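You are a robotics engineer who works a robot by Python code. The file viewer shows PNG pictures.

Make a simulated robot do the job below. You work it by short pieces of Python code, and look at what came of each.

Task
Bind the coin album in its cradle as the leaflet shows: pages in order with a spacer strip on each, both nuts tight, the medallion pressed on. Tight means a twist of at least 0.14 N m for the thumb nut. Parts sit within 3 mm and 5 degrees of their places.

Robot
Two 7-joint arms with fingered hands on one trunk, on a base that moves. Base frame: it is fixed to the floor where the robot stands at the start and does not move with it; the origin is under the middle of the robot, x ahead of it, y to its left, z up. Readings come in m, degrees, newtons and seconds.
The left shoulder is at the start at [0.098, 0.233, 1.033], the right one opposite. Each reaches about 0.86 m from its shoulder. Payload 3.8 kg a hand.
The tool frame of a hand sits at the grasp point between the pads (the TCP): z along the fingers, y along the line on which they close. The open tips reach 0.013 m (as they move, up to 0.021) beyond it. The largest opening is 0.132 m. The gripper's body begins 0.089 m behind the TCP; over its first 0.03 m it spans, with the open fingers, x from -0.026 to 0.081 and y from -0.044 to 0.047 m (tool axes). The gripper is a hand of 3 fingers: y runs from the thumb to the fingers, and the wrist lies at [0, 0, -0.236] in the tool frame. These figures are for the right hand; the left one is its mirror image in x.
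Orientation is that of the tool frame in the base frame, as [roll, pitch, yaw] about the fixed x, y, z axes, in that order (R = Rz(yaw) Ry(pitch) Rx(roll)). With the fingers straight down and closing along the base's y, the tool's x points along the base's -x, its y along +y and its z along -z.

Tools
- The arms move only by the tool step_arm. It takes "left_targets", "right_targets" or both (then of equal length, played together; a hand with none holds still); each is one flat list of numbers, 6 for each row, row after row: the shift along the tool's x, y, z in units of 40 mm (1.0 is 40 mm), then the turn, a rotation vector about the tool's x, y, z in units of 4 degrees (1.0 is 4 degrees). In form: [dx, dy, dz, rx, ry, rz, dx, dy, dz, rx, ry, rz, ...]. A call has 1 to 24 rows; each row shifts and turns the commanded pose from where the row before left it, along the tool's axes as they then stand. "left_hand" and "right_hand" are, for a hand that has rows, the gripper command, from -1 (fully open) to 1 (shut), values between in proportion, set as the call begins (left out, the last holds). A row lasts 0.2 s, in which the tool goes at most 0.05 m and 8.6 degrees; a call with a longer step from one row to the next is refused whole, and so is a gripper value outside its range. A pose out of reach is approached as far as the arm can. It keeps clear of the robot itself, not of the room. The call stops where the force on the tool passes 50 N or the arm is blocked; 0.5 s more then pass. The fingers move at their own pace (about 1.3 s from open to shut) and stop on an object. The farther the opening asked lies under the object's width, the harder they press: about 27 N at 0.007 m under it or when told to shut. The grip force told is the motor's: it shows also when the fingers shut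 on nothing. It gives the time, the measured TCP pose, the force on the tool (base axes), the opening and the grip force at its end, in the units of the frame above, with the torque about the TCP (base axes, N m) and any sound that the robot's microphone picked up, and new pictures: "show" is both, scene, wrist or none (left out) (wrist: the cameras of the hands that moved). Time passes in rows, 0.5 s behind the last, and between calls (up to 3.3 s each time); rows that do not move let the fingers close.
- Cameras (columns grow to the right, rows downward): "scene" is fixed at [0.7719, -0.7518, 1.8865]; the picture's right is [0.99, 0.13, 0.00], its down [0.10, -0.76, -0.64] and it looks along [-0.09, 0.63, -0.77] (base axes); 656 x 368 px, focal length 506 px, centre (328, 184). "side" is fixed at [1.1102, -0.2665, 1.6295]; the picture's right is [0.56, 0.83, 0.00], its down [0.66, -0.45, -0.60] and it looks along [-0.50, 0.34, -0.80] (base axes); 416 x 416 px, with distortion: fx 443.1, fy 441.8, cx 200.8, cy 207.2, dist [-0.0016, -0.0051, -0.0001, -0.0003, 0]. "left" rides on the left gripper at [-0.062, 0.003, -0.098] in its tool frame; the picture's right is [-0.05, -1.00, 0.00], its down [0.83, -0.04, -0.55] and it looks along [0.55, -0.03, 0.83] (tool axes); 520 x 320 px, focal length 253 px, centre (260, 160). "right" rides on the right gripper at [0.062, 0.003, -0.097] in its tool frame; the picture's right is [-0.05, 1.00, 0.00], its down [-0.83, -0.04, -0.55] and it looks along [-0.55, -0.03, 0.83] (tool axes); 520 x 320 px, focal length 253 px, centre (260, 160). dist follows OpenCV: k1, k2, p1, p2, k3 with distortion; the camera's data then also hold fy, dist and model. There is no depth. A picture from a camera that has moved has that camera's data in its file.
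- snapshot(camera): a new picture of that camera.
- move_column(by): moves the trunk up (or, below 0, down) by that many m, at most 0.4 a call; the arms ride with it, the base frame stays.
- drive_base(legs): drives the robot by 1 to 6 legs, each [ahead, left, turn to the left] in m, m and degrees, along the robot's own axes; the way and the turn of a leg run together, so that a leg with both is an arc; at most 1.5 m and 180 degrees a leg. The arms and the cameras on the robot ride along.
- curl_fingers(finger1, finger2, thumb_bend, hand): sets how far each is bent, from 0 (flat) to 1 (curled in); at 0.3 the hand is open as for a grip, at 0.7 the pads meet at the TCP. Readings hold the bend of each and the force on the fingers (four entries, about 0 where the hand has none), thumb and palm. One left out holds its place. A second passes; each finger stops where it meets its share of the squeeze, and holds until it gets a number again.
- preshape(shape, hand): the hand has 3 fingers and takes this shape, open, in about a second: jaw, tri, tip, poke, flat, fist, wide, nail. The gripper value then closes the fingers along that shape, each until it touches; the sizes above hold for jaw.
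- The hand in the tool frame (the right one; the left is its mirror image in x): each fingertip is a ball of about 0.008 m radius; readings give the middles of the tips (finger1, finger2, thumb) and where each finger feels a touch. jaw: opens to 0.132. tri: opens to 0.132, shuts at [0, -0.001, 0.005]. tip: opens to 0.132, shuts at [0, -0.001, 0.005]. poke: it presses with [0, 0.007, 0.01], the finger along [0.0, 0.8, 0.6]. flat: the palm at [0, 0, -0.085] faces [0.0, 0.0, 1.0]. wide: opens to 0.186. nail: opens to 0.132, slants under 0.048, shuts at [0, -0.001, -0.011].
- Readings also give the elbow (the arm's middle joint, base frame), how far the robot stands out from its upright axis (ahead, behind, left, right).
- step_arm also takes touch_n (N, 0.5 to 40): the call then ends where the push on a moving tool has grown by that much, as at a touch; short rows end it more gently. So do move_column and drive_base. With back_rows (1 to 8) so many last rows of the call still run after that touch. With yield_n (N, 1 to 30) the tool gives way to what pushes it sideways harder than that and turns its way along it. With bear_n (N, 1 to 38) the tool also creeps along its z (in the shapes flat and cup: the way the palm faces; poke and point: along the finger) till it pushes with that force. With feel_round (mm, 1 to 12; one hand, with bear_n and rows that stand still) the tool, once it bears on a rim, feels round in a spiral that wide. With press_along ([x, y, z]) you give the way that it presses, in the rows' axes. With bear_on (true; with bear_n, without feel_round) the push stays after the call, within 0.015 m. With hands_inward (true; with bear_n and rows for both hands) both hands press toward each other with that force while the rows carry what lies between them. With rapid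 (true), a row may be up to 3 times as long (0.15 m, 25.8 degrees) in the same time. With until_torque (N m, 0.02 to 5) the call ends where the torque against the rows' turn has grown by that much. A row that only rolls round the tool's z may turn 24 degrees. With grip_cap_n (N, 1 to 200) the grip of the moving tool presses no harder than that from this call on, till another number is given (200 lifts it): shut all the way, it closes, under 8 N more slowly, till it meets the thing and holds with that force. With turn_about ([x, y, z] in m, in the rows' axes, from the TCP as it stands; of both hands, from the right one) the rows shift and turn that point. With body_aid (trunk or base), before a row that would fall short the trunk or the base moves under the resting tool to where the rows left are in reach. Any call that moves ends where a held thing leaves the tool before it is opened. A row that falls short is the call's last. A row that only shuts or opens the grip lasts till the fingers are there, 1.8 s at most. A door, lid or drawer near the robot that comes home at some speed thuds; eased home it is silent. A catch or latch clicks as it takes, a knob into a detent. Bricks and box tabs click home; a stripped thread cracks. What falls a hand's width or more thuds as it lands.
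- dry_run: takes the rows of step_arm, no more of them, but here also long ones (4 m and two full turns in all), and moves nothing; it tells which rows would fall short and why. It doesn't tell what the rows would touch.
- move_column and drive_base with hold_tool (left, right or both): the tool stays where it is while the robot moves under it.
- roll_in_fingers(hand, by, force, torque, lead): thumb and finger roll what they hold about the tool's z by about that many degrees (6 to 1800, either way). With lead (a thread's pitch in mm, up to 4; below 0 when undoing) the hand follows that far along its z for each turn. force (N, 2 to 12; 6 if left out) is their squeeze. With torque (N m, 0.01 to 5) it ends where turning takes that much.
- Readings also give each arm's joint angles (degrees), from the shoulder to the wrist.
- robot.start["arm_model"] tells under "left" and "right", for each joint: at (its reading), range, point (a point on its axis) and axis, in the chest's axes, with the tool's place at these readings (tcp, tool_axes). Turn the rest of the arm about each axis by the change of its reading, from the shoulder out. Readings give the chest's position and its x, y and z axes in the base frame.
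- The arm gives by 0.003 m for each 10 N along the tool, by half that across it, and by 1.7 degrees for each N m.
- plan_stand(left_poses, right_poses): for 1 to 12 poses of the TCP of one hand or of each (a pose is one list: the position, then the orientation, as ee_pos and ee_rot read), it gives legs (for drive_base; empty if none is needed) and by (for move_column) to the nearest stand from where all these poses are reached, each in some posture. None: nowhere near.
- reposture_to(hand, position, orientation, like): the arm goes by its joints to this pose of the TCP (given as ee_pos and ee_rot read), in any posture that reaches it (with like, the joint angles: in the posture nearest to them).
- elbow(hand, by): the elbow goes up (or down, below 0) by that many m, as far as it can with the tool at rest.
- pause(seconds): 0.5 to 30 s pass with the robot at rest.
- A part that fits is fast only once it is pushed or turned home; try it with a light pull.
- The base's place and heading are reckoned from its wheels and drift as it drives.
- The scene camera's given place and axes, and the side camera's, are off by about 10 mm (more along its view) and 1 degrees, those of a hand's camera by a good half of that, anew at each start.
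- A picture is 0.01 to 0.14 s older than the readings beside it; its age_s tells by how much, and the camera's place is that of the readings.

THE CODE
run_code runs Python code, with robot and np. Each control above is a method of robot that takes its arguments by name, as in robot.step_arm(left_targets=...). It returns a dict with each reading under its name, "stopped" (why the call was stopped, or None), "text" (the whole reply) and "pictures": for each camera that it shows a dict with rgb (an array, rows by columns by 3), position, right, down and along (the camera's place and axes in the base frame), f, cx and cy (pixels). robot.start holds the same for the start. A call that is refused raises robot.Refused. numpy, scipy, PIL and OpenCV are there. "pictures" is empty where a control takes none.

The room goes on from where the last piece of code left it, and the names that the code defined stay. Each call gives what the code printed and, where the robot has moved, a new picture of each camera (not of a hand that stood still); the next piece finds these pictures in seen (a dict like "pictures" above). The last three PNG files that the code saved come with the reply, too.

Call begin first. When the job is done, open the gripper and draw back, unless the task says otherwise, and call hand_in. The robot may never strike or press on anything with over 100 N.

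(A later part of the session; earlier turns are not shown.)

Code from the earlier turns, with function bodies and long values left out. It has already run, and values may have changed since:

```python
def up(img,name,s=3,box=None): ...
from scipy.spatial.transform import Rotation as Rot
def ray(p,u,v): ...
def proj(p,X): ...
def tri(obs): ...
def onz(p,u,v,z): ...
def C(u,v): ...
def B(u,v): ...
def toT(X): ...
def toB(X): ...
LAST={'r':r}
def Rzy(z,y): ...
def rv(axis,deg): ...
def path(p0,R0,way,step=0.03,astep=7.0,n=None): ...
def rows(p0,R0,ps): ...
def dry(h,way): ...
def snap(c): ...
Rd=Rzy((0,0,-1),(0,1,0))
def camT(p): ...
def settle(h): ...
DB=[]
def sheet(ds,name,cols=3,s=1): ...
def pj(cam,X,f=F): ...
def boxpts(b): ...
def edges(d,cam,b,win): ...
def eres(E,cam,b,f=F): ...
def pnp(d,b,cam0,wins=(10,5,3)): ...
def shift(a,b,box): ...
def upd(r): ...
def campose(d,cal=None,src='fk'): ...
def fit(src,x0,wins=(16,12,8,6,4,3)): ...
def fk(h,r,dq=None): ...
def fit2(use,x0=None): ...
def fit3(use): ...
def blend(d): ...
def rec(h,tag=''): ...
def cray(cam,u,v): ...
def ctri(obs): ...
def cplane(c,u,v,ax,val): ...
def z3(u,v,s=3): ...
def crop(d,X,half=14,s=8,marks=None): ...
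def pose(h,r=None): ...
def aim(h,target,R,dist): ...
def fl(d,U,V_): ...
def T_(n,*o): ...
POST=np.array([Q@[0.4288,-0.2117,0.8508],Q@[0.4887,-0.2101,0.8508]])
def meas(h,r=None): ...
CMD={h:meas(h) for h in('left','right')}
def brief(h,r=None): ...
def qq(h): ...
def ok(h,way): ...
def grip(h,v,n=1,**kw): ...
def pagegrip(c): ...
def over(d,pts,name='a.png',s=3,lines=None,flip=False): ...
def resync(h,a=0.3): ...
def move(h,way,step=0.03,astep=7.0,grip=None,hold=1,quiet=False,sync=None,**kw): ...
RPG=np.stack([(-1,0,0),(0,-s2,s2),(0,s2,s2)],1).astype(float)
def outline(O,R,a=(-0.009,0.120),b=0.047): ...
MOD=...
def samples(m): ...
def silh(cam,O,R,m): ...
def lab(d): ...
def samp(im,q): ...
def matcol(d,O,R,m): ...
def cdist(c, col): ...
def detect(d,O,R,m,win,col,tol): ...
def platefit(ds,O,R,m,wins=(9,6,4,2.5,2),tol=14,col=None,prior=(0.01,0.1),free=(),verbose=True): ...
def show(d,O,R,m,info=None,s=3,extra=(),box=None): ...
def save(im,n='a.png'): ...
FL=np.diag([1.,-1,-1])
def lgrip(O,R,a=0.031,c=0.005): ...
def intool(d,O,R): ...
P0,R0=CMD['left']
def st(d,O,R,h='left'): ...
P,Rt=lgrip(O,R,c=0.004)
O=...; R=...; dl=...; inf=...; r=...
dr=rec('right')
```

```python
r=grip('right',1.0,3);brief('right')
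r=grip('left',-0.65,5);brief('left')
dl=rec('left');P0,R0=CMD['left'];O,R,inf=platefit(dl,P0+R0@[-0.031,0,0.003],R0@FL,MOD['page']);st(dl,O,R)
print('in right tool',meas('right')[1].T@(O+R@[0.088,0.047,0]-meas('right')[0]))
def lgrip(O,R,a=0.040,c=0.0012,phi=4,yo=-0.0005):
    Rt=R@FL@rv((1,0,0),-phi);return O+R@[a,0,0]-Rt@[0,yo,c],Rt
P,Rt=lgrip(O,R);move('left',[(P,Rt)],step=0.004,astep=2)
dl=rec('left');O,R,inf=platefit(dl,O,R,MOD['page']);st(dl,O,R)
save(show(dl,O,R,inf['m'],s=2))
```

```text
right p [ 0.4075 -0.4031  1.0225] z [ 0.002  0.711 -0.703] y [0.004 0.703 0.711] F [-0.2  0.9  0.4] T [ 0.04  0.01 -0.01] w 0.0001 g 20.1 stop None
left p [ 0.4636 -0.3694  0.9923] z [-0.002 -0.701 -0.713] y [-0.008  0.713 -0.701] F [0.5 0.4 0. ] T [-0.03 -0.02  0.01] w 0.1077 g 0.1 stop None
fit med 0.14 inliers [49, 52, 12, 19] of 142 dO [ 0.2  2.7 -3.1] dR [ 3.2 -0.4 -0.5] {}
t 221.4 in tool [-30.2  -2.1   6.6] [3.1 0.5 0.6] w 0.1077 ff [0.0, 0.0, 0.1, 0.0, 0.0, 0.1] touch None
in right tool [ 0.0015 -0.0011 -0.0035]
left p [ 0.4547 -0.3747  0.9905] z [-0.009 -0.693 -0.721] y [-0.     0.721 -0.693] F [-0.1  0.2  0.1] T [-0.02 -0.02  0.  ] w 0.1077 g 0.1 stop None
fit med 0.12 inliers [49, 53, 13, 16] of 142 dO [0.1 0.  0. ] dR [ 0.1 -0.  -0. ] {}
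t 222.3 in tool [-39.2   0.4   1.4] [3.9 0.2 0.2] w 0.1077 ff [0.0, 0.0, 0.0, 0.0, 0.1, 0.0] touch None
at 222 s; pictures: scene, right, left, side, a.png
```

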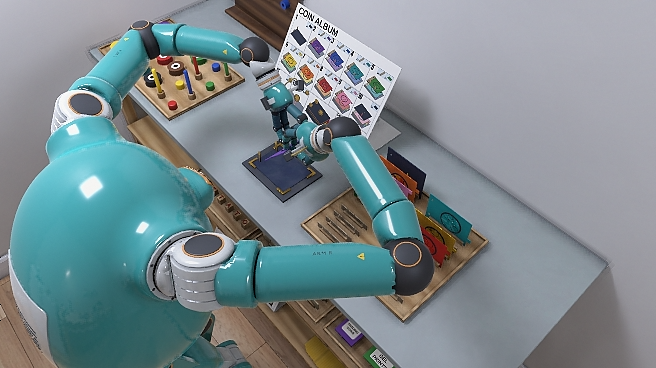

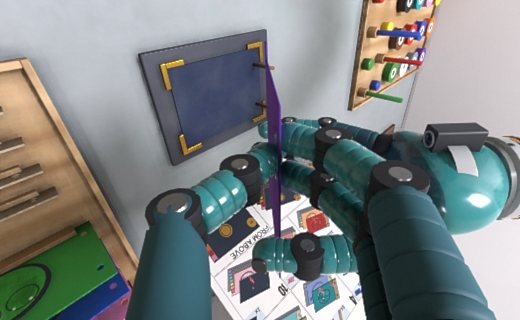

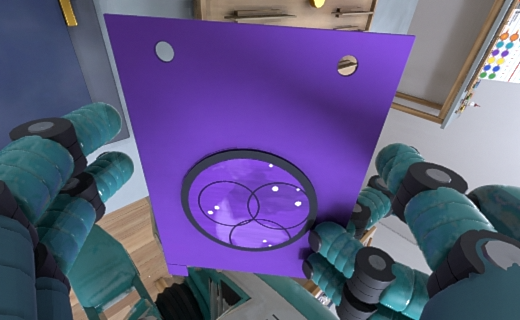

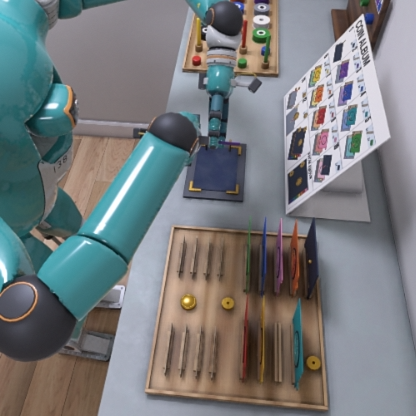

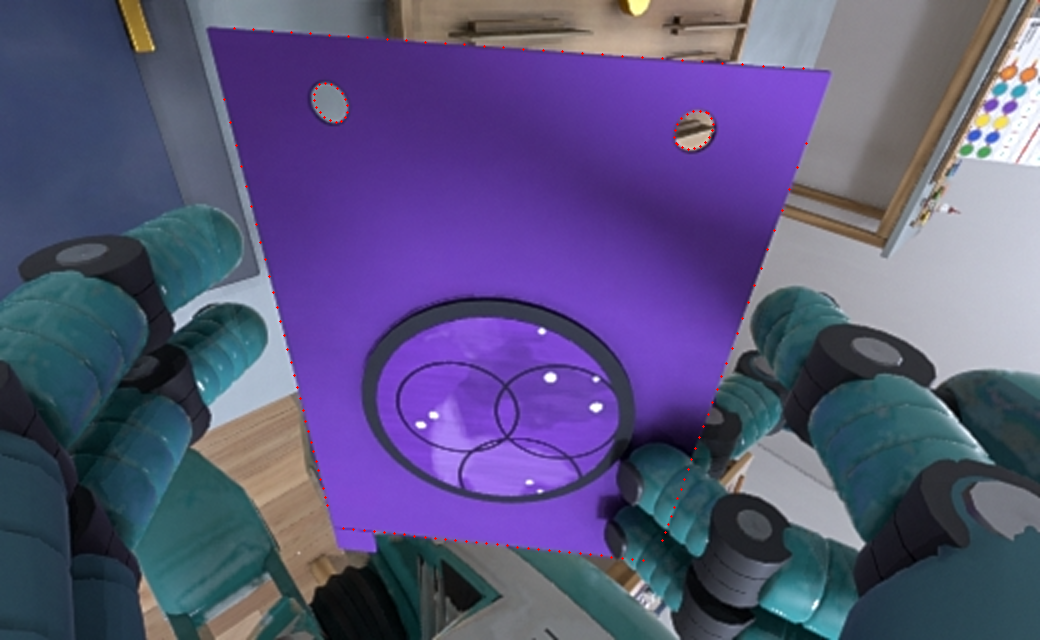

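```python
for cap in (4,7):
    r=grip('left',1.0,3,grip_cap_n=cap)
    for i in range(2):
        dl=rec('left');O,R,inf=platefit(dl,O,R,MOD['page'],verbose=False);st(dl,O,R)
        upd(robot.pause(seconds=0.7))
    print(LAST['r']['left_fingertips'])
brief('left');brief('right')
```

```text
t 223.9 in tool [-39.7  -1.8   0.1] [ 3.4 -0.2  1. ] w 0.0902 ff [2.1, 2.6, 0.1, 0.0, 3.7, 0.0] touch [[-0.0114, 0.0467, 0.0008], [0.0134, 0.047, 0.0033], [0.0, -0.0491, -0.0038]]
t 224.6 in tool [-39.7  -1.7   0.1] [ 3.2 -0.1  1.1] w 0.0901 ff [2.3, 2.7, 0.0, 0.1, 3.6, 0.0] touch [[-0.0108, 0.0475, 0.0015], [0.012, 0.047, 0.0017], [0.0005, -0.049, -0.0027]]
[[-0.0123, 0.0512, 0.0047], [0.0123, 0.0533, 0.0059], [-0.0001, -0.054, 0.004]]
t 226.0 in tool [-39.8  -1.9  -0.3] [ 2.7 -0.1  1.2] w 0.0887 ff [3.6, 4.1, 0.0, 0.1, 6.4, 0.0] touch [[-0.0114, 0.0472, 0.001], [0.0119, 0.0472, 0.0004], [-0.0001, -0.0489, -0.0028]]
t 226.7 in tool [-39.8  -1.3  -1.6] [ 2.  -0.6  1.1] w 0.0879 ff [3.5, 4.1, 0.0, 0.2, 6.6, 0.0] touch [[-0.0107, 0.047, -0.0002], [0.012, 0.0479, 0.0005], [0.0003, -0.049, -0.0024]]
[[-0.012, 0.0509, 0.0052], [0.0118, 0.0511, 0.0053], [0.0002, -0.0541, 0.0039]]
left p [ 0.4545 -0.3747  0.9896] z [-0.01  -0.692 -0.722] y [-0.001  0.722 -0.692] F [0.1 0.6 0.3] T [-0.04 -0.02 -0.02] w 0.0873 g 7.4 stop None
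right p [ 0.4073 -0.4033  1.0231] z [ 0.003  0.711 -0.703] y [0.003 0.703 0.711] F [-0.4 -0.1  2. ] T [ 0.03 -0.07  0.01] w 0.0001 g 20.2 stop None
at 227 s; pictures: scene, left, side
```

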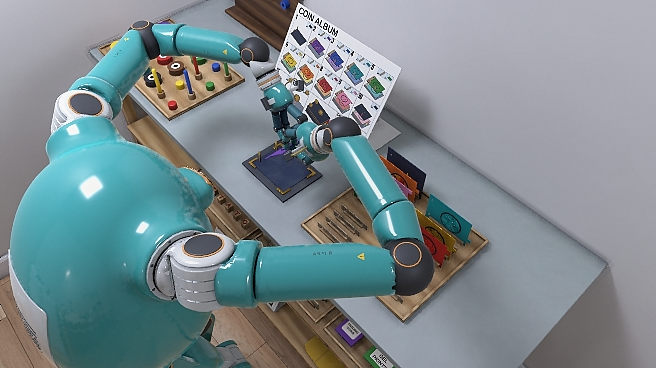

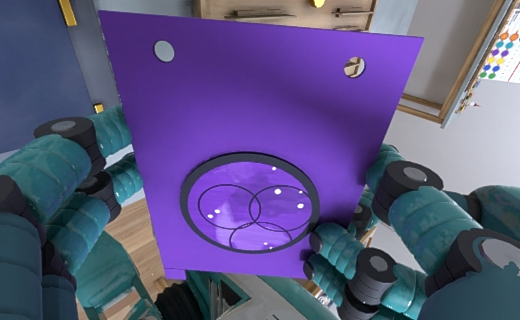

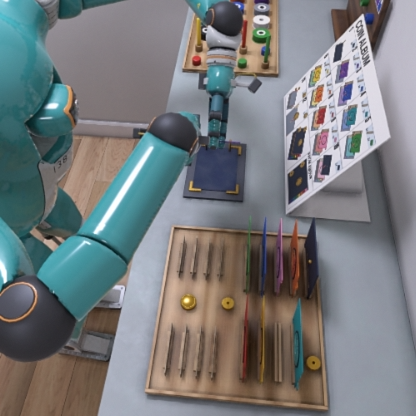

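```python
r=grip('left',-0.65,5)
dl=rec('left');O,R,inf=platefit(dl,O,R,MOD['page']);st(dl,O,R)
P,Rt=lgrip(O,R,c=0.0045,yo=-0.0015);move('left',[(P,Rt)],step=0.004,astep=2)
dl=rec('left');O,R,inf=platefit(dl,O,R,MOD['page']);st(dl,O,R)
for cap in (4,7,10):
    r=grip('left',1.0,3,grip_cap_n=cap)
    for i in range(2):
        dl=rec('left');O,R,inf=platefit(dl,O,R,MOD['page'],verbose=False);st(dl,O,R)
        upd(robot.pause(seconds=0.7))
    print(LAST['r']['left_fingertips'])
    if LAST['r']['left_width']<0.088:break
brief('left');brief('right')
```

```text
fit med 0.13 inliers [49, 53, 13, 16] of 142 dO [ 0.2 -0.7 -4.9] dR [ 2.  -2.2  0.4] {}
t 229.6 in tool [-39.5  -0.2   3.8] [4.  1.7 0.7] w 0.1077 ff [0.0, 0.0, 0.0, 0.0, 0.0, 0.0] touch None
left p [ 0.4553 -0.3723  0.9915] z [-0.038 -0.692 -0.721] y [ 0.015  0.721 -0.693] F [0.3 0.1 0.2] T [ 0.01 -0.01  0.  ] w 0.1077 g 0.1 stop None
fit med 0.11 inliers [49, 53, 13, 15] of 142 dO [-0.3  0.1  0.1] dR [0.1 0.  0. ] {}
t 230.3 in tool [-39.5  -0.6   4.9] [ 4.1 -0.  -0.2] w 0.1077 ff [0.1, 0.1, 0.0, 0.1, 0.0, 0.1] touch None
t 231.9 in tool [-39.7  -1.1   5.5] [5.  0.1 0.1] w 0.0905 ff [2.0, 1.5, 0.1, 0.1, 3.9, 0.0] touch [[-0.013, 0.0479, 0.008], [0.0105, 0.0462, 0.008], [0.0001, -0.0497, 0.001]]
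t 232.6 in tool [-37.5   4.    8.2] [ 8.8 -0.1 -2.6] w 0.0821 ff [1.4, 0.7, 0.1, 0.0, 3.8, 0.0] touch [[-0.0162, 0.0498, 0.0136], [0.0076, 0.0493, 0.0138], [0.0004, -0.0448, -0.001]]
[[-0.012, 0.0491, 0.005], [0.0118, 0.0474, 0.0052], [-0.0004, -0.0515, 0.0037]]
left p [ 0.4554 -0.373   0.9919] z [-0.038 -0.691 -0.722] y [ 0.015  0.722 -0.692] F [-1.  -0.9  1.4] T [0.01 0.01 0.04] w 0.0812 g 3.7 stop None
right p [ 0.407  -0.4033  1.0227] z [-0.     0.71  -0.705] y [0.003 0.705 0.71 ] F [ 0.1  0.8 -0.8] T [-0.01  0.04  0.  ] w 0.0001 g 19.7 stop None
at 233 s; pictures: scene, left, side
```

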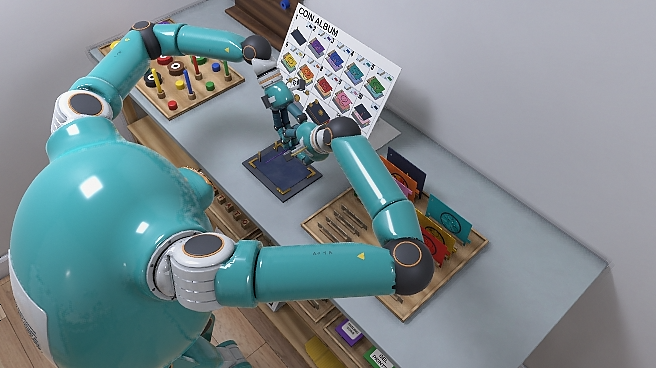

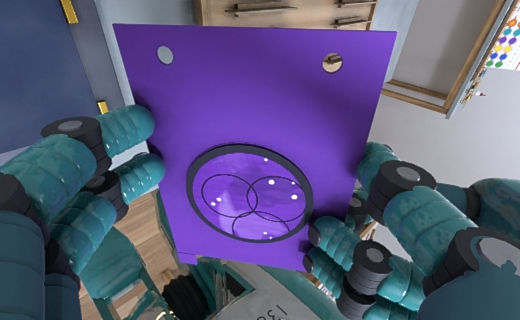

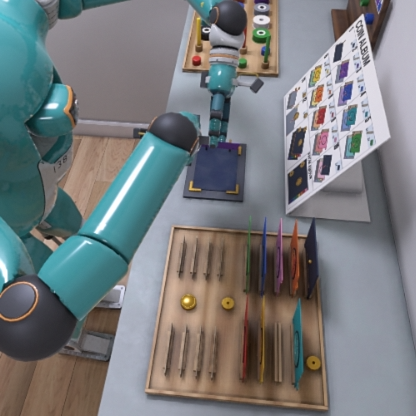

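```python
r=grip('left',-0.65,5)
dl=rec('left');O,R,inf=platefit(dl,O,R,MOD['page'],wins=(12,9,6,4,2));st(dl,O,R)
Pr,Rr=meas('right');print('in right tool',Rr.T@(O+R@[0.088,0.047,0]-Pr),np.degrees(Rot.from_matrix(RPG.T@R).as_rotvec()))
P,Rt=lgrip(O,R,c=-0.0052,phi=10,yo=-0.0015);move('left',[(P,Rt)],step=0.004,astep=2)
dl=rec('left');O,R,inf=platefit(dl,O,R,MOD['page']);st(dl,O,R)
r=grip('left',-0.28,4,grip_cap_n=6)
for i in range(3):
    dl=rec('left');O,R,inf=platefit(dl,O,R,MOD['page'],verbose=False);st(dl,O,R)
    upd(robot.pause(seconds=0.7))
print(LAST['r']['left_fingertips'])
brief('left');brief('right')
```

```text
fit med 0.1 inliers [49, 53, 13, 20] of 142 dO [-1.6  3.9 -0.6] dR [-1.  -0.7 -2.2] {}
t 235.5 in tool [-39.3  -0.4   8. ] [ 7.8  0.5 -0.4] w 0.1082 ff [0.0, 0.0, 0.0, 0.0, 0.0, 0.0] touch None
in right tool [ 0.0009 -0.0003 -0.0027] [ 6.5381 -2.7297 -0.3698]
left p [ 0.4524 -0.3807  0.9808] z [-0.046 -0.66  -0.75 ] y [ 0.008  0.75  -0.661] F [-0.2  0.1 -0.4] T [ 0.01  0.02 -0.03] w 0.1082 g 0.0 stop None
fit med 0.12 inliers [49, 53, 12, 14] of 142 dO [ 0.1 -0.  -1. ] dR [-0.1 -0.2 -0.3] {}
t 236.7 in tool [-41.1  -2.1  -5.3] [10.1  0.2  0.5] w 0.1082 ff [0.0, 0.0, 0.0, 0.0, 0.0, 0.1] touch None
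t 238.5 in tool [-40.8  -0.4  -7.1] [ 9.5 -0.7 -0.1] w 0.0871 ff [2.8, 3.2, 0.0, 0.0, 6.9, 0.0] touch [[-0.0126, 0.0477, -0.0002], [0.0118, 0.0469, 0.0008], [0.0001, -0.0482, -0.0164]]
t 239.2 in tool [-40.7  -0.4  -7.1] [ 9.5 -0.8 -0.1] w 0.0871 ff [2.8, 3.2, 0.0, 0.0, 6.9, 0.0] touch [[-0.0115, 0.0469, -0.0007], [0.0121, 0.0471, 0.0011], [0.0003, -0.0473, -0.0161]]
t 239.9 in tool [-40.7  -0.4  -7.2] [ 9.5 -0.8 -0.1] w 0.0871 ff [2.7, 3.2, 0.1, 0.1, 6.9, 0.1] touch [[-0.012, 0.0469, -0.0002], [0.0119, 0.0462, 0.0014], [0.0, -0.0483, -0.0161]]
[[-0.0118, 0.0523, 0.0047], [0.012, 0.0512, 0.0054], [0.0002, -0.0528, 0.0039]]
left p [ 0.4525 -0.3809  0.9813] z [-0.046 -0.66  -0.75 ] y [ 0.008  0.75  -0.661] F [-0.1 -1.9  0.6] T [0.02 0.02 0.04] w 0.0871 g 5.8 stop None
right p [ 0.407  -0.4035  1.023 ] z [ 0.002  0.711 -0.704] y [0.002 0.704 0.711] F [-0.2  1.  -0.8] T [ 0.04 -0.03  0.02] w 0.0001 g 21.0 stop None
at 241 s; pictures: scene, left, side
```

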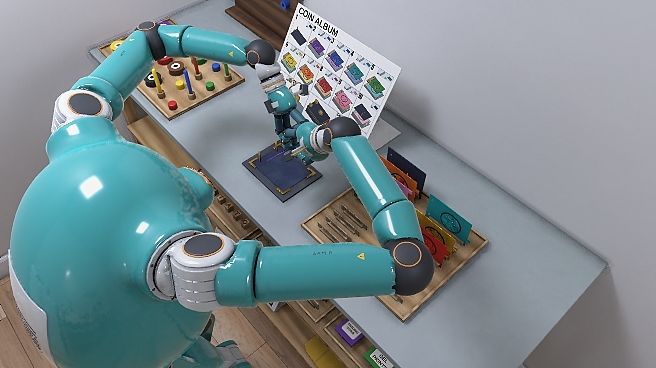

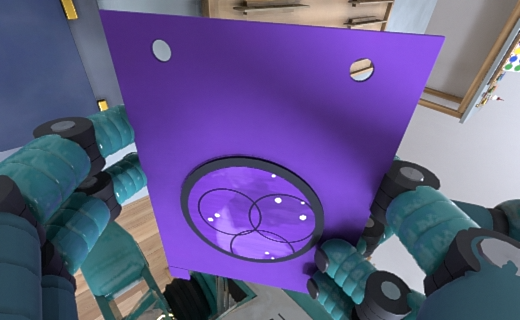

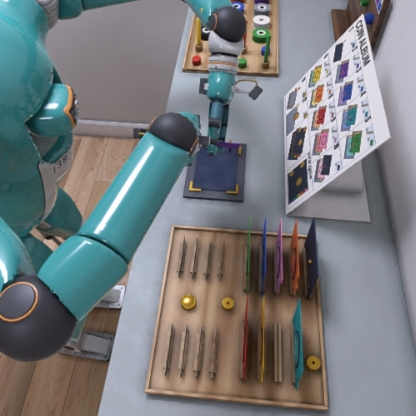

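```python
for gv in (0.86,0.76):
    r=grip('right',gv,3);print(r['right_width'],r['right_finger forces'],r.get('right_touch'))
    for i in range(3):
        dl=rec('left');O,R,inf=platefit(dl,O,R,MOD['page'],verbose=False);st(dl,O,R)
        upd(robot.pause(seconds=1.5))
dr=rec('right');save(show(dr,O,R,inf['m'],s=4,box=(170,20,400,300)),'b.png')
```

```text
0.0095 [0.0, 0.0, 0.1, 0.1, 0.1, 0.0] None
t 242.2 in tool [-40.8  -0.2  -7.5] [ 9.5 -1.  -0.1] w 0.087 ff [3.0, 3.4, 0.0, 0.0, 6.4, 0.1] touch [[-0.0124, 0.0481, 0.0006], [0.0124, 0.0469, 0.0012], [0.0001, -0.048, -0.0163]]
t 243.7 in tool [-40.8  -0.2  -7.5] [ 9.5 -1.  -0.1] w 0.087 ff [2.9, 3.4, 0.0, 0.0, 6.3, 0.1] touch [[-0.0118, 0.0472, -0.0004], [0.0117, 0.0472, 0.0005], [-0.0002, -0.048, -0.0159]]
t 245.2 in tool [-40.8  -0.2  -7.5] [ 9.5 -1.  -0. ] w 0.087 ff [3.0, 3.3, 0.1, 0.0, 6.3, 0.0] touch [[-0.012, 0.0475, -0.0001], [0.0123, 0.0465, 0.0013], [0.0, -0.0477, -0.0166]]
0.0166 [0.0, 0.0, 0.1, 0.0, 0.0, 0.0] None
t 247.7 in tool [-40.8  -0.2  -7.5] [ 9.5 -1.  -0. ] w 0.087 ff [2.9, 3.5, 0.1, 0.1, 6.2, 0.1] touch [[-0.0123, 0.0478, 0.0005], [0.0121, 0.0468, 0.001], [-0.0001, -0.0481, -0.0158]]
t 249.2 in tool [-40.8  -0.2  -7.5] [ 9.5 -1.  -0.1] w 0.087 ff [2.9, 3.4, 0.0, 0.1, 6.2, 0.1] touch [[-0.0119, 0.0479, -0.0002], [0.0126, 0.0476, 0.0016], [-0.0002, -0.0477, -0.0158]]
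t 250.7 in tool [-40.8  -0.2  -7.5] [ 9.5 -1.  -0.1] w 0.087 ff [2.9, 3.4, 0.0, 0.0, 6.3, 0.0] touch [[-0.0129, 0.0475, -0.0005], [0.0129, 0.0463, 0.0015], [-0.0004, -0.0482, -0.0162]]
at 252 s; pictures: scene, right, side, b.png
```

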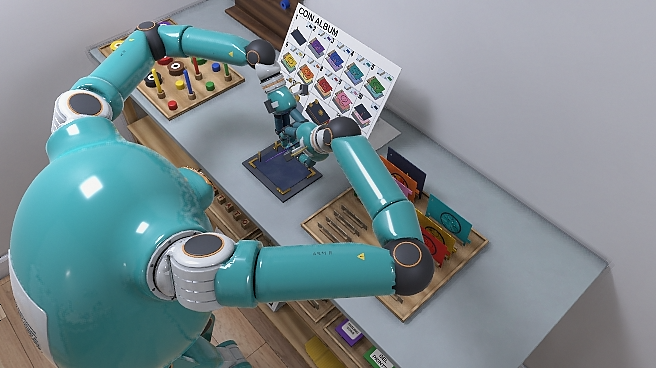

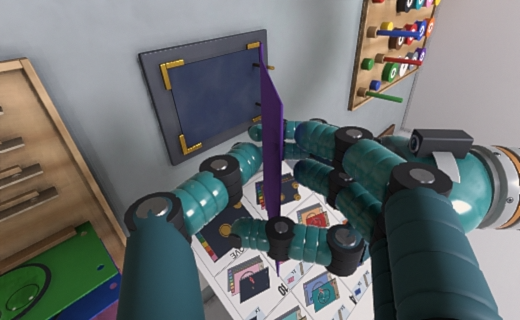

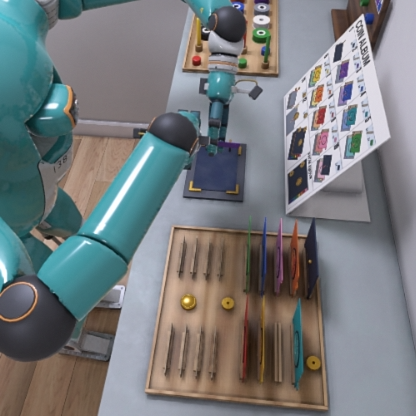

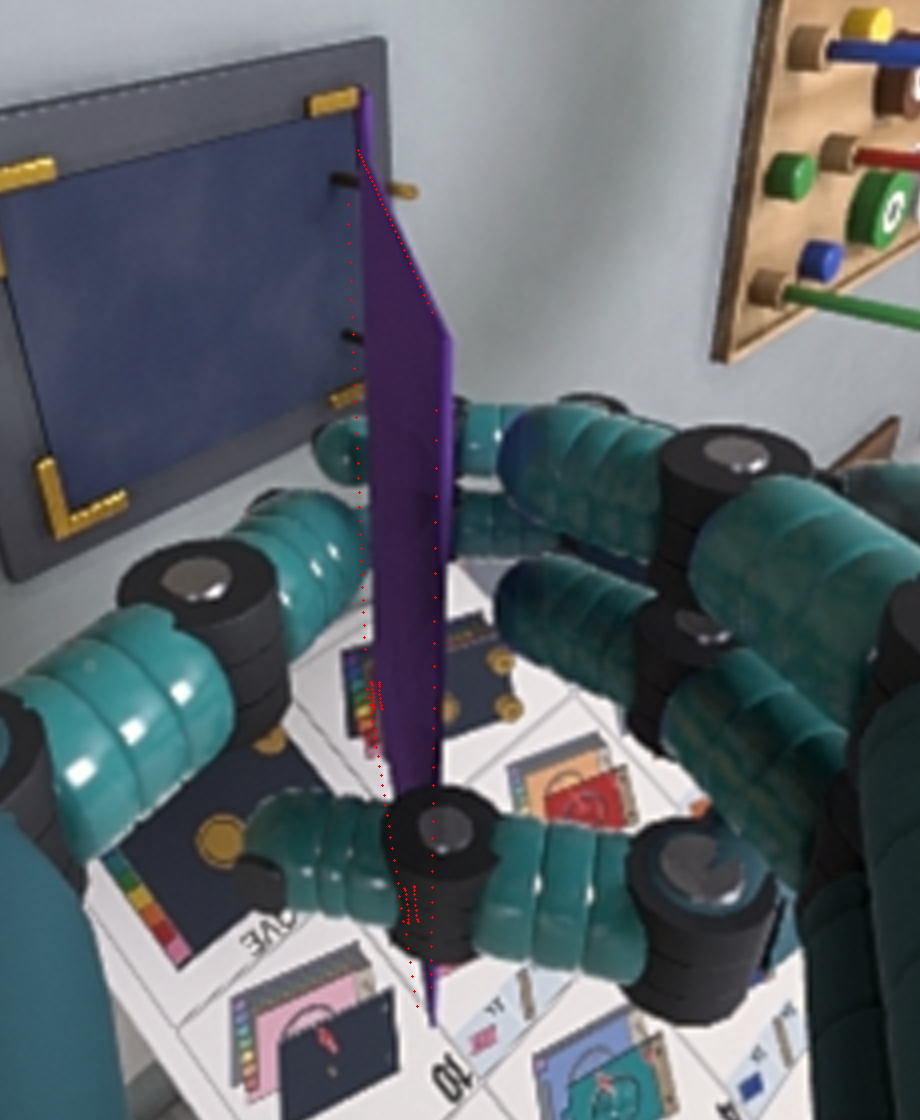

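```python
HOLD=intool(dl,O,R)
Pr,Rr=CMD['right']
move('right',[(Pr-0.05*Rr[:,2],Rr)],step=0.008,hold=0)
move('right',[((0.42,-0.62,1.05),rv((1,0,0),15)@Rd)])
RA=np.stack([(0,-1,0),(1,0,0),(0,0,1)],1).astype(float);OA=POST.mean(0)
def tool4(O,R,hold=None):
    o,r_=hold or HOLD;Rt=R@r_.T;return O-Rt@o,Rt
w1=tool4(np.array([0.49,-0.30,0.96]),rv((0,0,1),-90)@RA)
w2=tool4(OA+[0,-0.016,0.06],RA);w3=tool4(OA+[0,-0.016,0.012],RA)
print(w1[0],w2[0],w3[0],ok('left',[w1,w2,w3]))
move('left',[w1,w2],step=0.012,astep=4);qq('left')
def held(d):
    return d['Pb']+d['Rb']@HOLD[0],d['Rb']@HOLD[1]
dl=rec('left');O,R,inf=platefit(dl,*held(dl),MOD['page']);st(dl,O,R)
move('left',[w3],step=0.008)
dl=rec('left');O,R,inf=platefit(dl,*held(dl),MOD['page']);st(dl,O,R)
save(show(dl,O,R,inf['m'],s=3,extra=POST))
```

```text
right p [ 0.4068 -0.4392  1.0579] z [ 0.003  0.71  -0.704] y [0.002 0.704 0.71 ] F [-0.6  0.9  0.3] T [ 0.01 -0.02  0.01] w 0.0166 g 0.0 stop None
right p [ 0.4189 -0.6192  1.0487] z [ 0.001  0.258 -0.966] y [-0.002  0.966  0.258] F [ 0.3  0.5 -0.2] T [-0.01 -0.05 -0.03] w 0.0163 g 0.0 stop None
[ 0.4491 -0.2986  0.9533] [ 0.4514 -0.2801  0.9041] [ 0.4514 -0.2801  0.8561] (True, 'every row is in reach')
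left p [ 0.4508 -0.2792  0.9041] z [-0.167 -0.015 -0.986] y [-0.986 -0.002  0.167] F [-0.7 -0.1 -0.2] T [ 0.03 -0.02  0.  ] w 0.0881 g 5.3 stop None
    q [100.4, 52.9, -81.6, 97.1, -77.3, 84.1, 64.8] elbow [ 0.343 -0.021  1.187]
fit med 0.18 inliers [52, 57, 13, 16] of 157 dO [ 0.  -0.1  0.2] dR [0.4 0.7 0.1] {}
t 263.9 in tool [-40.8  -0.1  -7.7] [ 9.9 -1.7 -0.2] w 0.0881 ff [2.9, 3.5, 0.1, 0.0, 6.7, 0.0] touch [[-0.011, 0.0468, 0.001], [0.0124, 0.0472, 0.0011], [-0.0003, -0.0471, -0.0164]]
left p [ 0.4518 -0.2805  0.856 ] z [-0.163 -0.017 -0.986] y [-0.987  0.006  0.163] F [-0.9 -0.8  1. ] T [-0.   -0.01  0.02] w 0.0881 g 5.8 stop None
fit med 0.23 inliers [52, 57, 13, 18] of 157 dO [-0.  -0.1  0.2] dR [0.4 0.7 0. ] {}
t 265.7 in tool [-40.8  -0.1  -7.7] [ 9.9 -1.7 -0.2] w 0.0881 ff [3.0, 3.6, 0.0, 0.0, 6.7, 0.0] touch [[-0.0106, 0.048, 0.0009], [0.012, 0.047, 0.0011], [0.0003, -0.0481, -0.0162]]
at 266 s; pictures: scene, right, left, side, a.png
```

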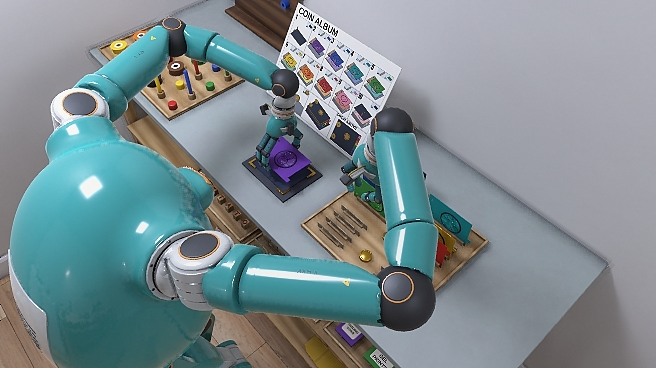

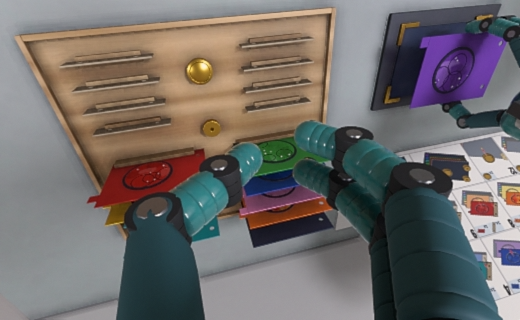

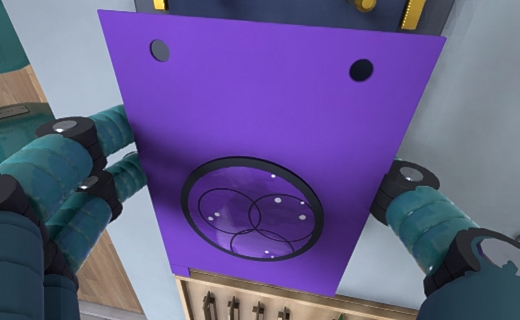

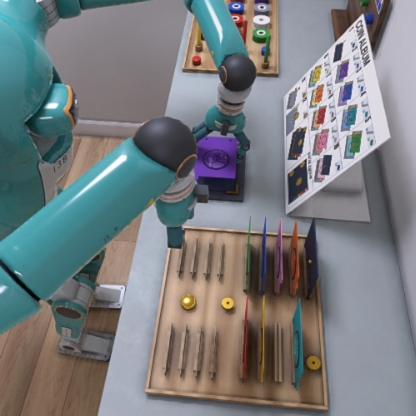

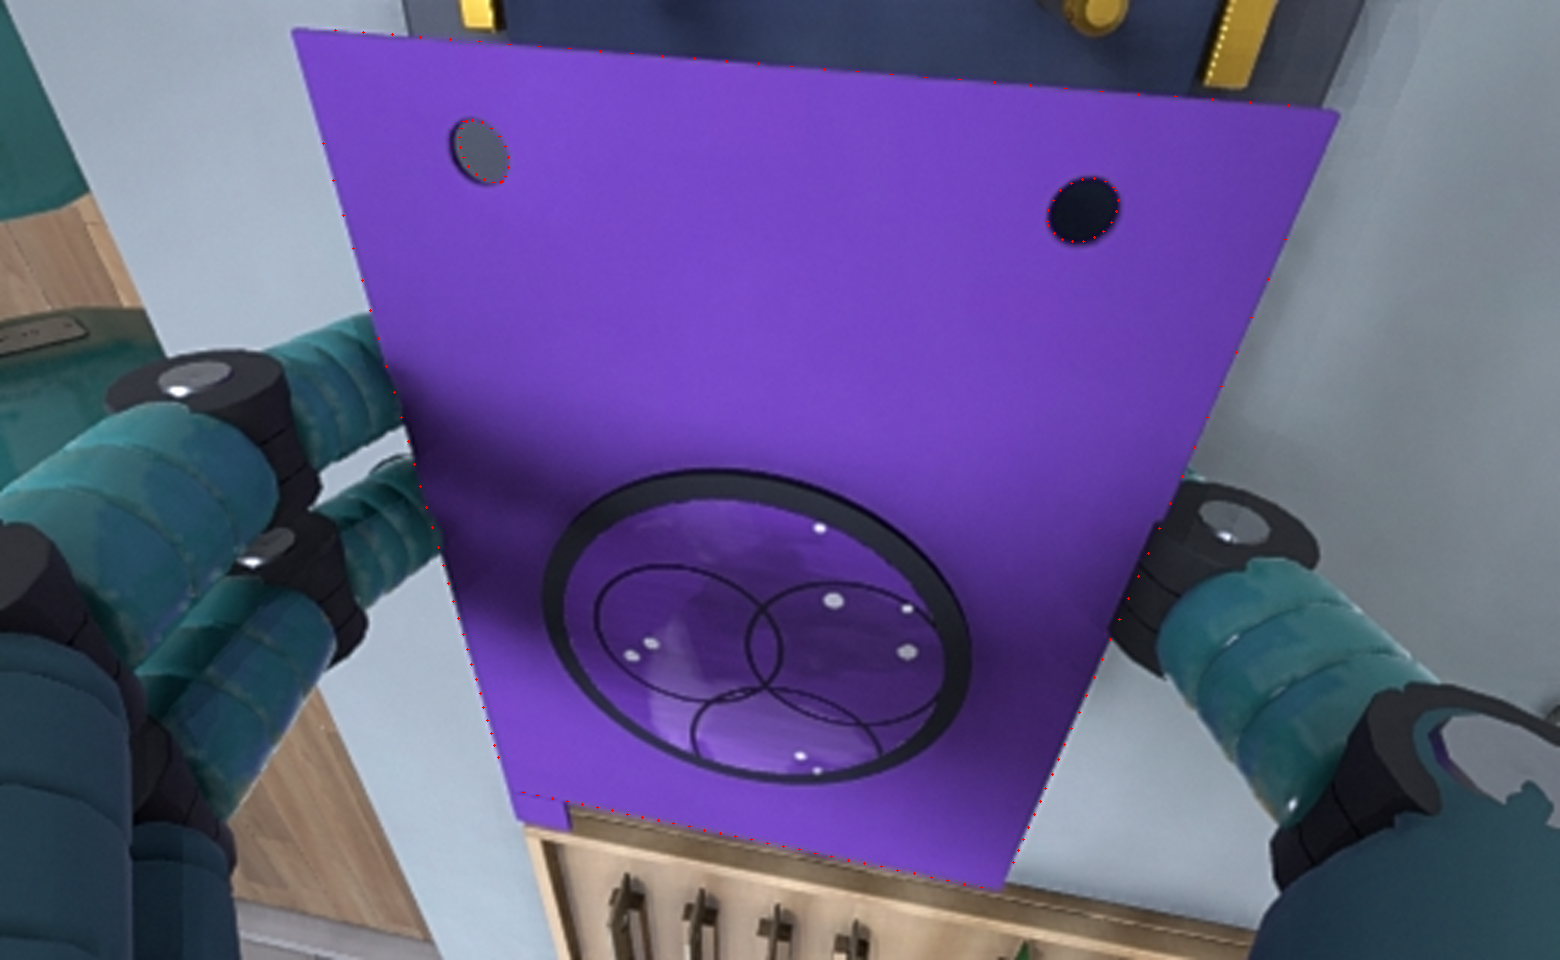

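```python
print(pj(dl['cam'],POST))
for d in [x for x in DB if x['h']=='left'][-1:]:
    platefit(d,O,R,MOD['page'],wins=(2,2),free=('a0','a1','hb','r','t'))
HOLD=intool(dl,O,R)
move('left',[tool4(OA+[0,0,0.012],RA),tool4(OA+[0,0,0.005],RA)],step=0.006)
dl=rec('left');O,R,inf=platefit(dl,*held(dl),MOD['page']);st(dl,O,R);print('page',O,'posts',OA)
def holes(O,R,m):return np.array([O+R@[0,s*m['hb'],0] for s in(-1,1)])
H=holes(O,R,MOD['page'])
sheet([crop(dl,H[i],25,10,[H[i],POST[i]]) for i in(0,1)],'a.png',2)
```

```text
[[167.9609 -14.344 ]
 [369.55    -2.0104]]
fit med 0.05 inliers [52, 57, 20, 20] of 157 dO [-0.2  0.1  0.8] dR [-0.2  0.2 -0. ] {'a0': np.float64(-0.0099), 'a1': np.float64(0.1195), 'hb': np.float64(0.02965), 'r': np.float64(0.00304), 't': np.float64(0.00043)}
left p [ 0.4533 -0.2647  0.8488] z [-0.177 -0.03  -0.984] y [-0.984  0.008  0.177] F [ 0.2 -0.5 -0.1] T [0.02 0.02 0.01] w 0.0881 g 6.1 stop None
fit med 0.15 inliers [52, 57, 13, 18] of 152 dO [-0.   0.1  0.3] dR [0.  0.2 0. ] {}
t 267.0 in tool [-40.8  -0.1  -8. ] [ 9.9 -1.9 -0.2] w 0.0881 ff [3.0, 3.6, 0.0, 0.0, 6.7, 0.0] touch [[-0.0112, 0.0469, 0.0006], [0.0116, 0.0477, 0.0007], [-0.0004, -0.0481, -0.0158]]
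page [ 0.455  -0.2237  0.8556] posts [ 0.4529 -0.2232  0.8508]
at 267 s; pictures: scene, left, side, a.png
```

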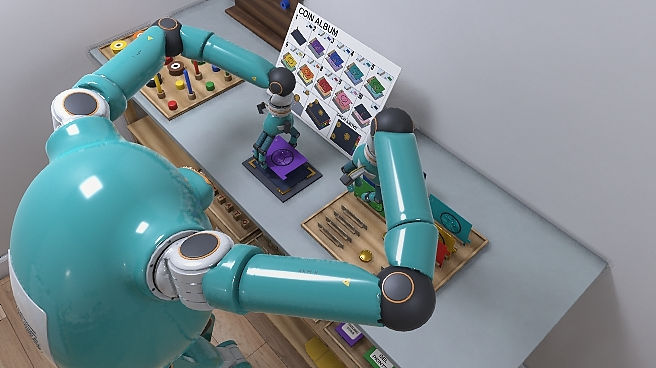

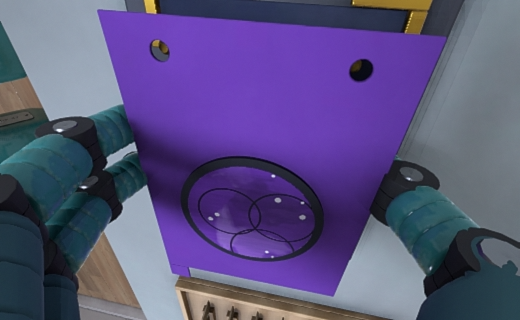

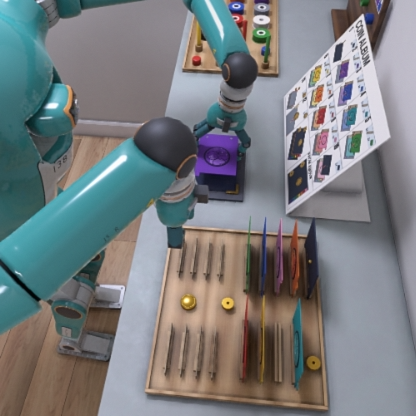

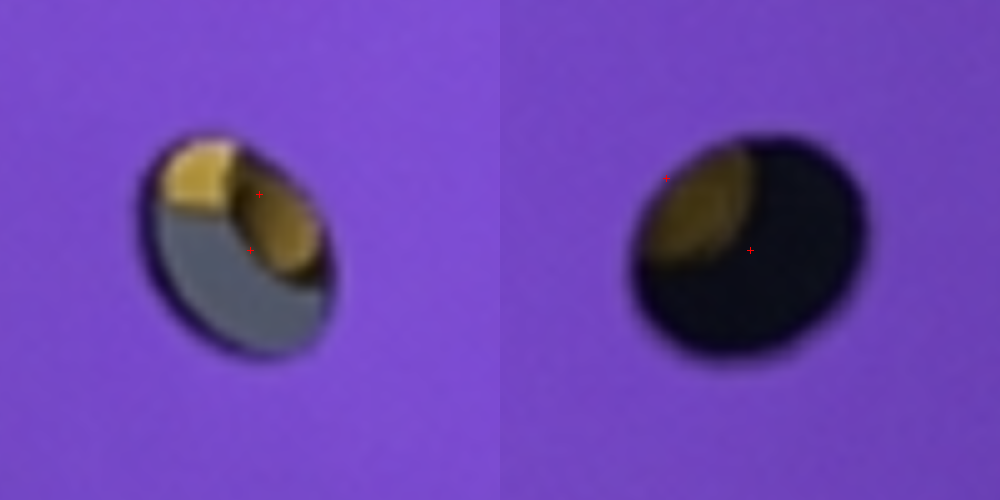

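```python
MOD['page'].update(a0=-0.0099,a1=0.1195,hb=0.02965,r=0.00304,t=0.0004)
def rel(h,dp,step=0.002,**kw):
    P,R=CMD[h];return move(h,[(P+np.array(dp,float)/1000,R)],step=step,sync=0,**kw)
def look(kind,name='a.png'):
    global dl,O,R,inf
    dl=rec('left');O,R,inf=platefit(dl,*held(dl),MOD[kind],verbose=False);st(dl,O,R);print('  n',inf['n'],round(inf['med'],2),'part-posts mm',((O-OA)*1000).round(1),'rot',np.degrees(Rot.from_matrix(R@RA.T).as_rotvec()).round(1))
    H=holes(O,R,MOD[kind]);ims=[crop(dl,H[i],22,9,[H[i],POST[i]]) for i in(0,1)]
    if name:sheet(ims,name,2)
    return ims
CMD['left']=tool4(OA+[0,0,0.005],RA)
rel('left',(-1.4,-0.2,-3),quiet=True)
ims=look('page')
```

```text
t 267.7 in tool [-40.9  -0.1  -8.6] [ 9.7 -2.  -0.2] w 0.0881 ff [3.0, 3.5, 0.0, 0.0, 6.7, 0.0] touch [[-0.0107, 0.0479, 0.0015], [0.0115, 0.0474, 0.0006], [0.0003, -0.0472, -0.0161]]
  n [52, 57, 20, 20] 0.1 part-posts mm [-0.7 -1.1  2.9] rot [ 0.2  0.4 -0.2]
at 268 s; pictures: scene, side, a.png
```

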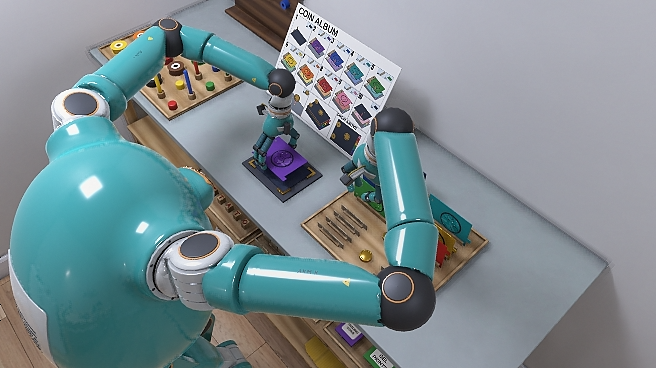

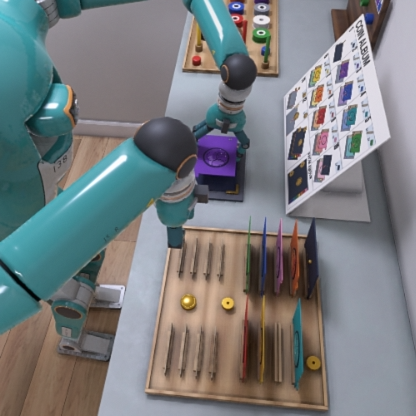

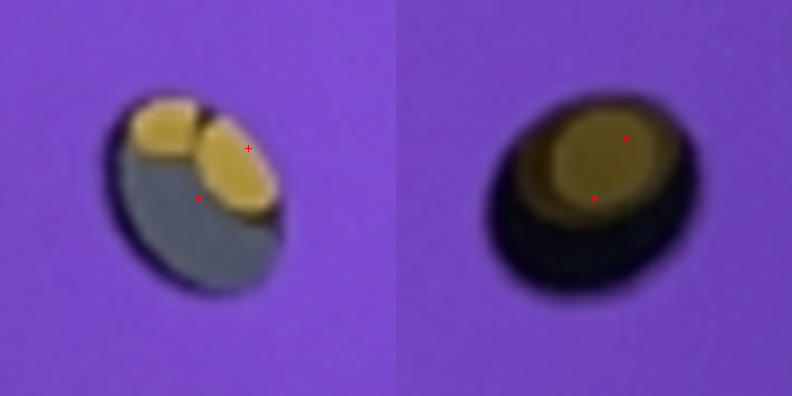

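```python
rel('left',(0.2,0.4,-6),step=0.0015)
ims=look('page')
```

```text
left p [ 0.4506 -0.2646  0.8405] z [-0.176 -0.029 -0.984] y [-0.984  0.008  0.175] F [ 0.1 -0.6 -0.2] T [ 0.05  0.02 -0.01] w 0.0881 g 6.5 stop None
t 269.0 in tool [-40.5   0.6 -12.4] [ 9.4 -6.7 -0.6] w 0.0881 ff [2.6, 3.7, 0.0, 0.0, 6.5, 0.0] touch [[-0.0104, 0.0472, -0.0007], [0.0122, 0.0476, 0.0013], [-0.0002, -0.0478, -0.0161]]
  n [53, 57, 20, 20] 0.12 part-posts mm [-0.2 -0.6  1.3] rot [ 5.   0.6 -0.1]
at 269 s; pictures: scene, left, side, a.png
```

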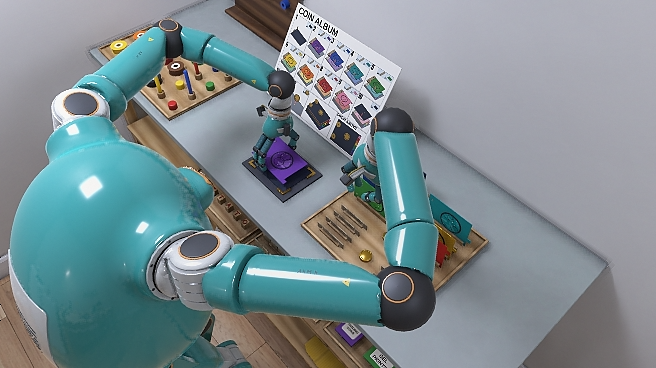

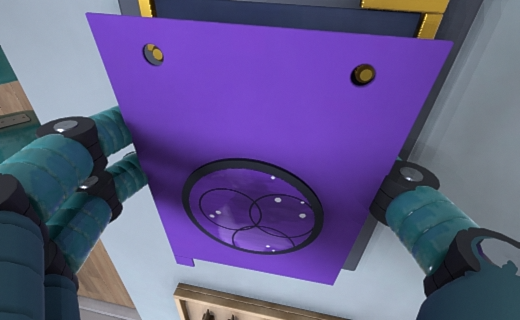

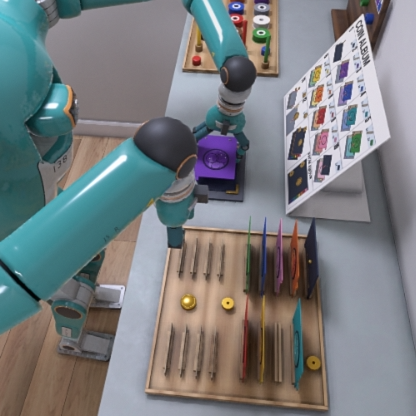

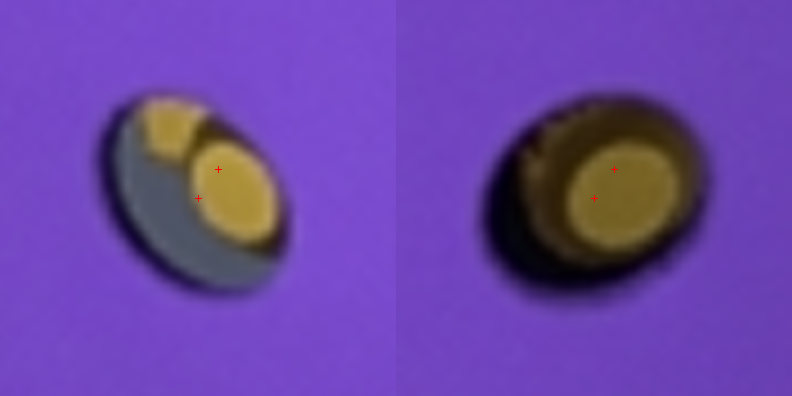

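```python
HOLD=intool(dl,O,R)
rel('left',(1.0,0.2,-1.5),step=0.001)
ims=look('page')
```

```text
left p [ 0.4512 -0.263   0.8391] z [-0.174 -0.03  -0.984] y [-0.985  0.008  0.174] F [-0.2 -0.8  0. ] T [-0.   -0.03  0.01] w 0.0881 g 5.6 stop None
t 269.7 in tool [-40.5   0.6 -11.6] [ 9.4 -5.6 -0.6] w 0.0881 ff [2.7, 3.5, 0.0, 0.1, 6.4, 0.0] touch [[-0.0113, 0.0471, -0.0008], [0.0119, 0.0474, 0.0005], [0.0004, -0.0484, -0.0163]]
  n [53, 57, 18, 18] 0.1 part-posts mm [-0.1  0.7 -1.5] rot [ 3.8  0.7 -0.1]
at 270 s; pictures: scene, side, a.png
```

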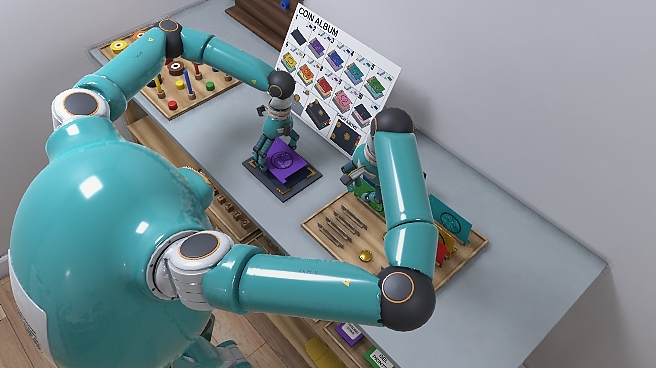

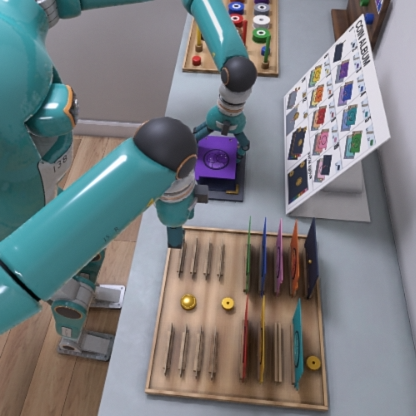

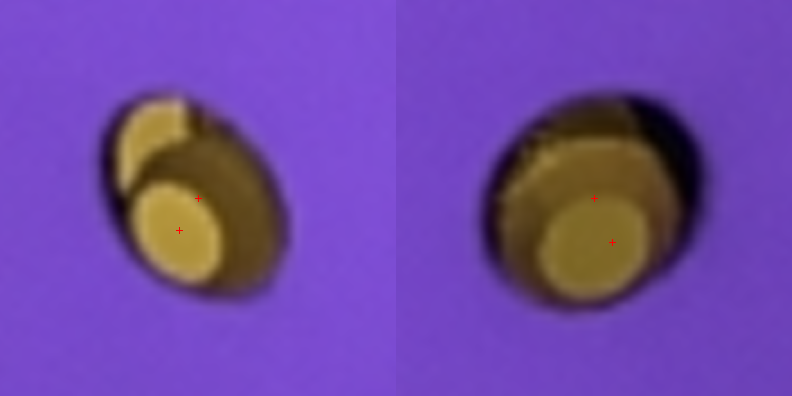

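```python
HOLD=intool(dl,O,R)
P,Rt=CMD['left'];Oc=P+Rt@HOLD[0];Rc=Rt@HOLD[1]
move('left',[tool4(Oc+[0,-0.0002,-0.004],rv((1,0,0),-2)@Rc),tool4(Oc+[0,-0.0002,-0.011],rv((1,0,0),-5.5)@Rc)],step=0.002,astep=1,sync=0,touch_n=3)
ims=look('page')
```

```text
left p [ 0.451  -0.2641  0.8322] z [-0.172 -0.123 -0.977] y [-0.985  0.025  0.171] F [ 0.3 -0.3 -0.5] T [ 0.02 -0.06 -0.01] w 0.0881 g 5.9 stop None
t 271.5 in tool [-40.7   0.5 -11.2] [ 9.3 -5.  -0.5] w 0.0881 ff [2.8, 3.4, 0.1, 0.0, 7.0, 0.0] touch [[-0.0105, 0.0467, -0.001], [0.0118, 0.0464, 0.0012], [0.0, -0.048, -0.0163]]
  n [53, 57, 11, 14] 0.08 part-posts mm [ -0.3   0.5 -12.6] rot [-2.1  0.6 -0.2]
at 272 s; pictures: scene, left, side, a.png
```

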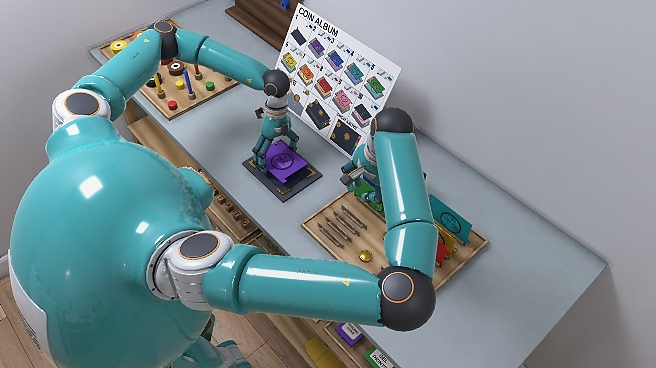

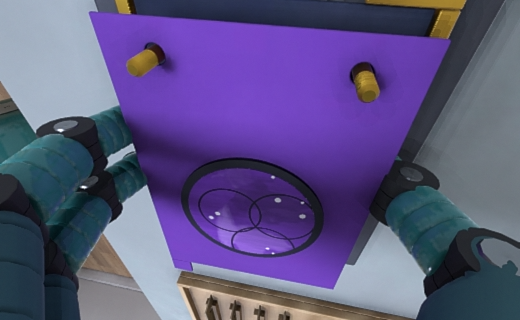

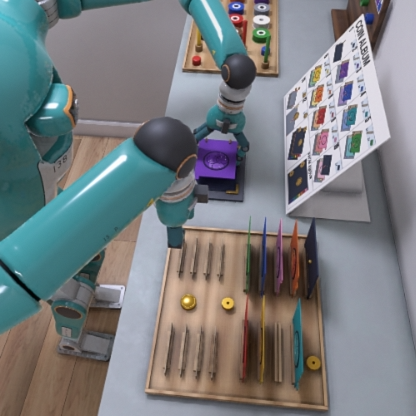

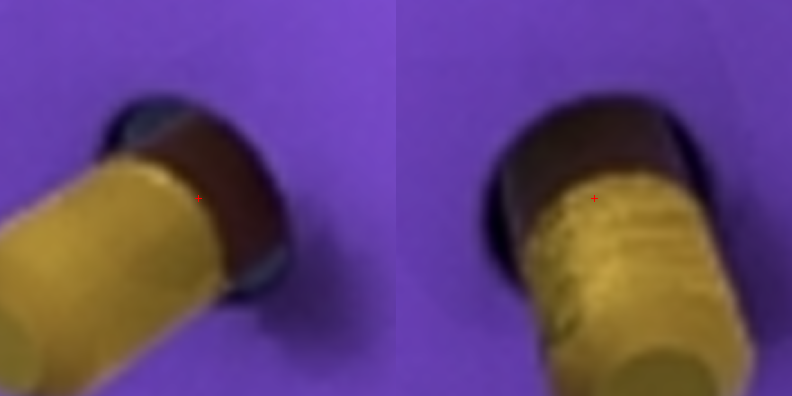

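```python
r=grip('left',-0.7,5);brief('left')
d1=rec('left')
P,Rt=CMD['left']
move('left',[(P+[0,0.005,0.05],Rt)],step=0.01)
dl=rec('left');O,R,inf=platefit(dl,np.r_[OA[:2],0.812],RA,MOD['page']);print(O,np.degrees(Rot.from_matrix(R@RA.T).as_rotvec()))
save(show(dl,O,R,inf['m'],s=3,extra=POST));save(d1['rgb'],'b.png')
```

```text
left p [ 0.451  -0.2655  0.8329] z [-0.168 -0.122 -0.978] y [-0.986  0.026  0.166] F [ 1.8 -0.1  1.3] T [ 0.01 -0.19  0.02] w 0.1119 g 0.1 stop None
left p [ 0.4513 -0.2601  0.8831] z [-0.172 -0.123 -0.977] y [-0.985  0.024  0.17 ] F [-0.5  0.3 -0.4] T [ 0.01 -0.01  0.01] w 0.1113 g 0.1 stop None
fit med 0.11 inliers [59, 27, 14, 15] of 119 dO [-0.2 -0.3  1.2] dR [ 0.   0.5 -0.1] {}
[ 0.4526 -0.223   0.8132] [ 0.5408 -0.0243 -0.1336]
at 275 s; pictures: scene, left, side, a.png, b.png
```

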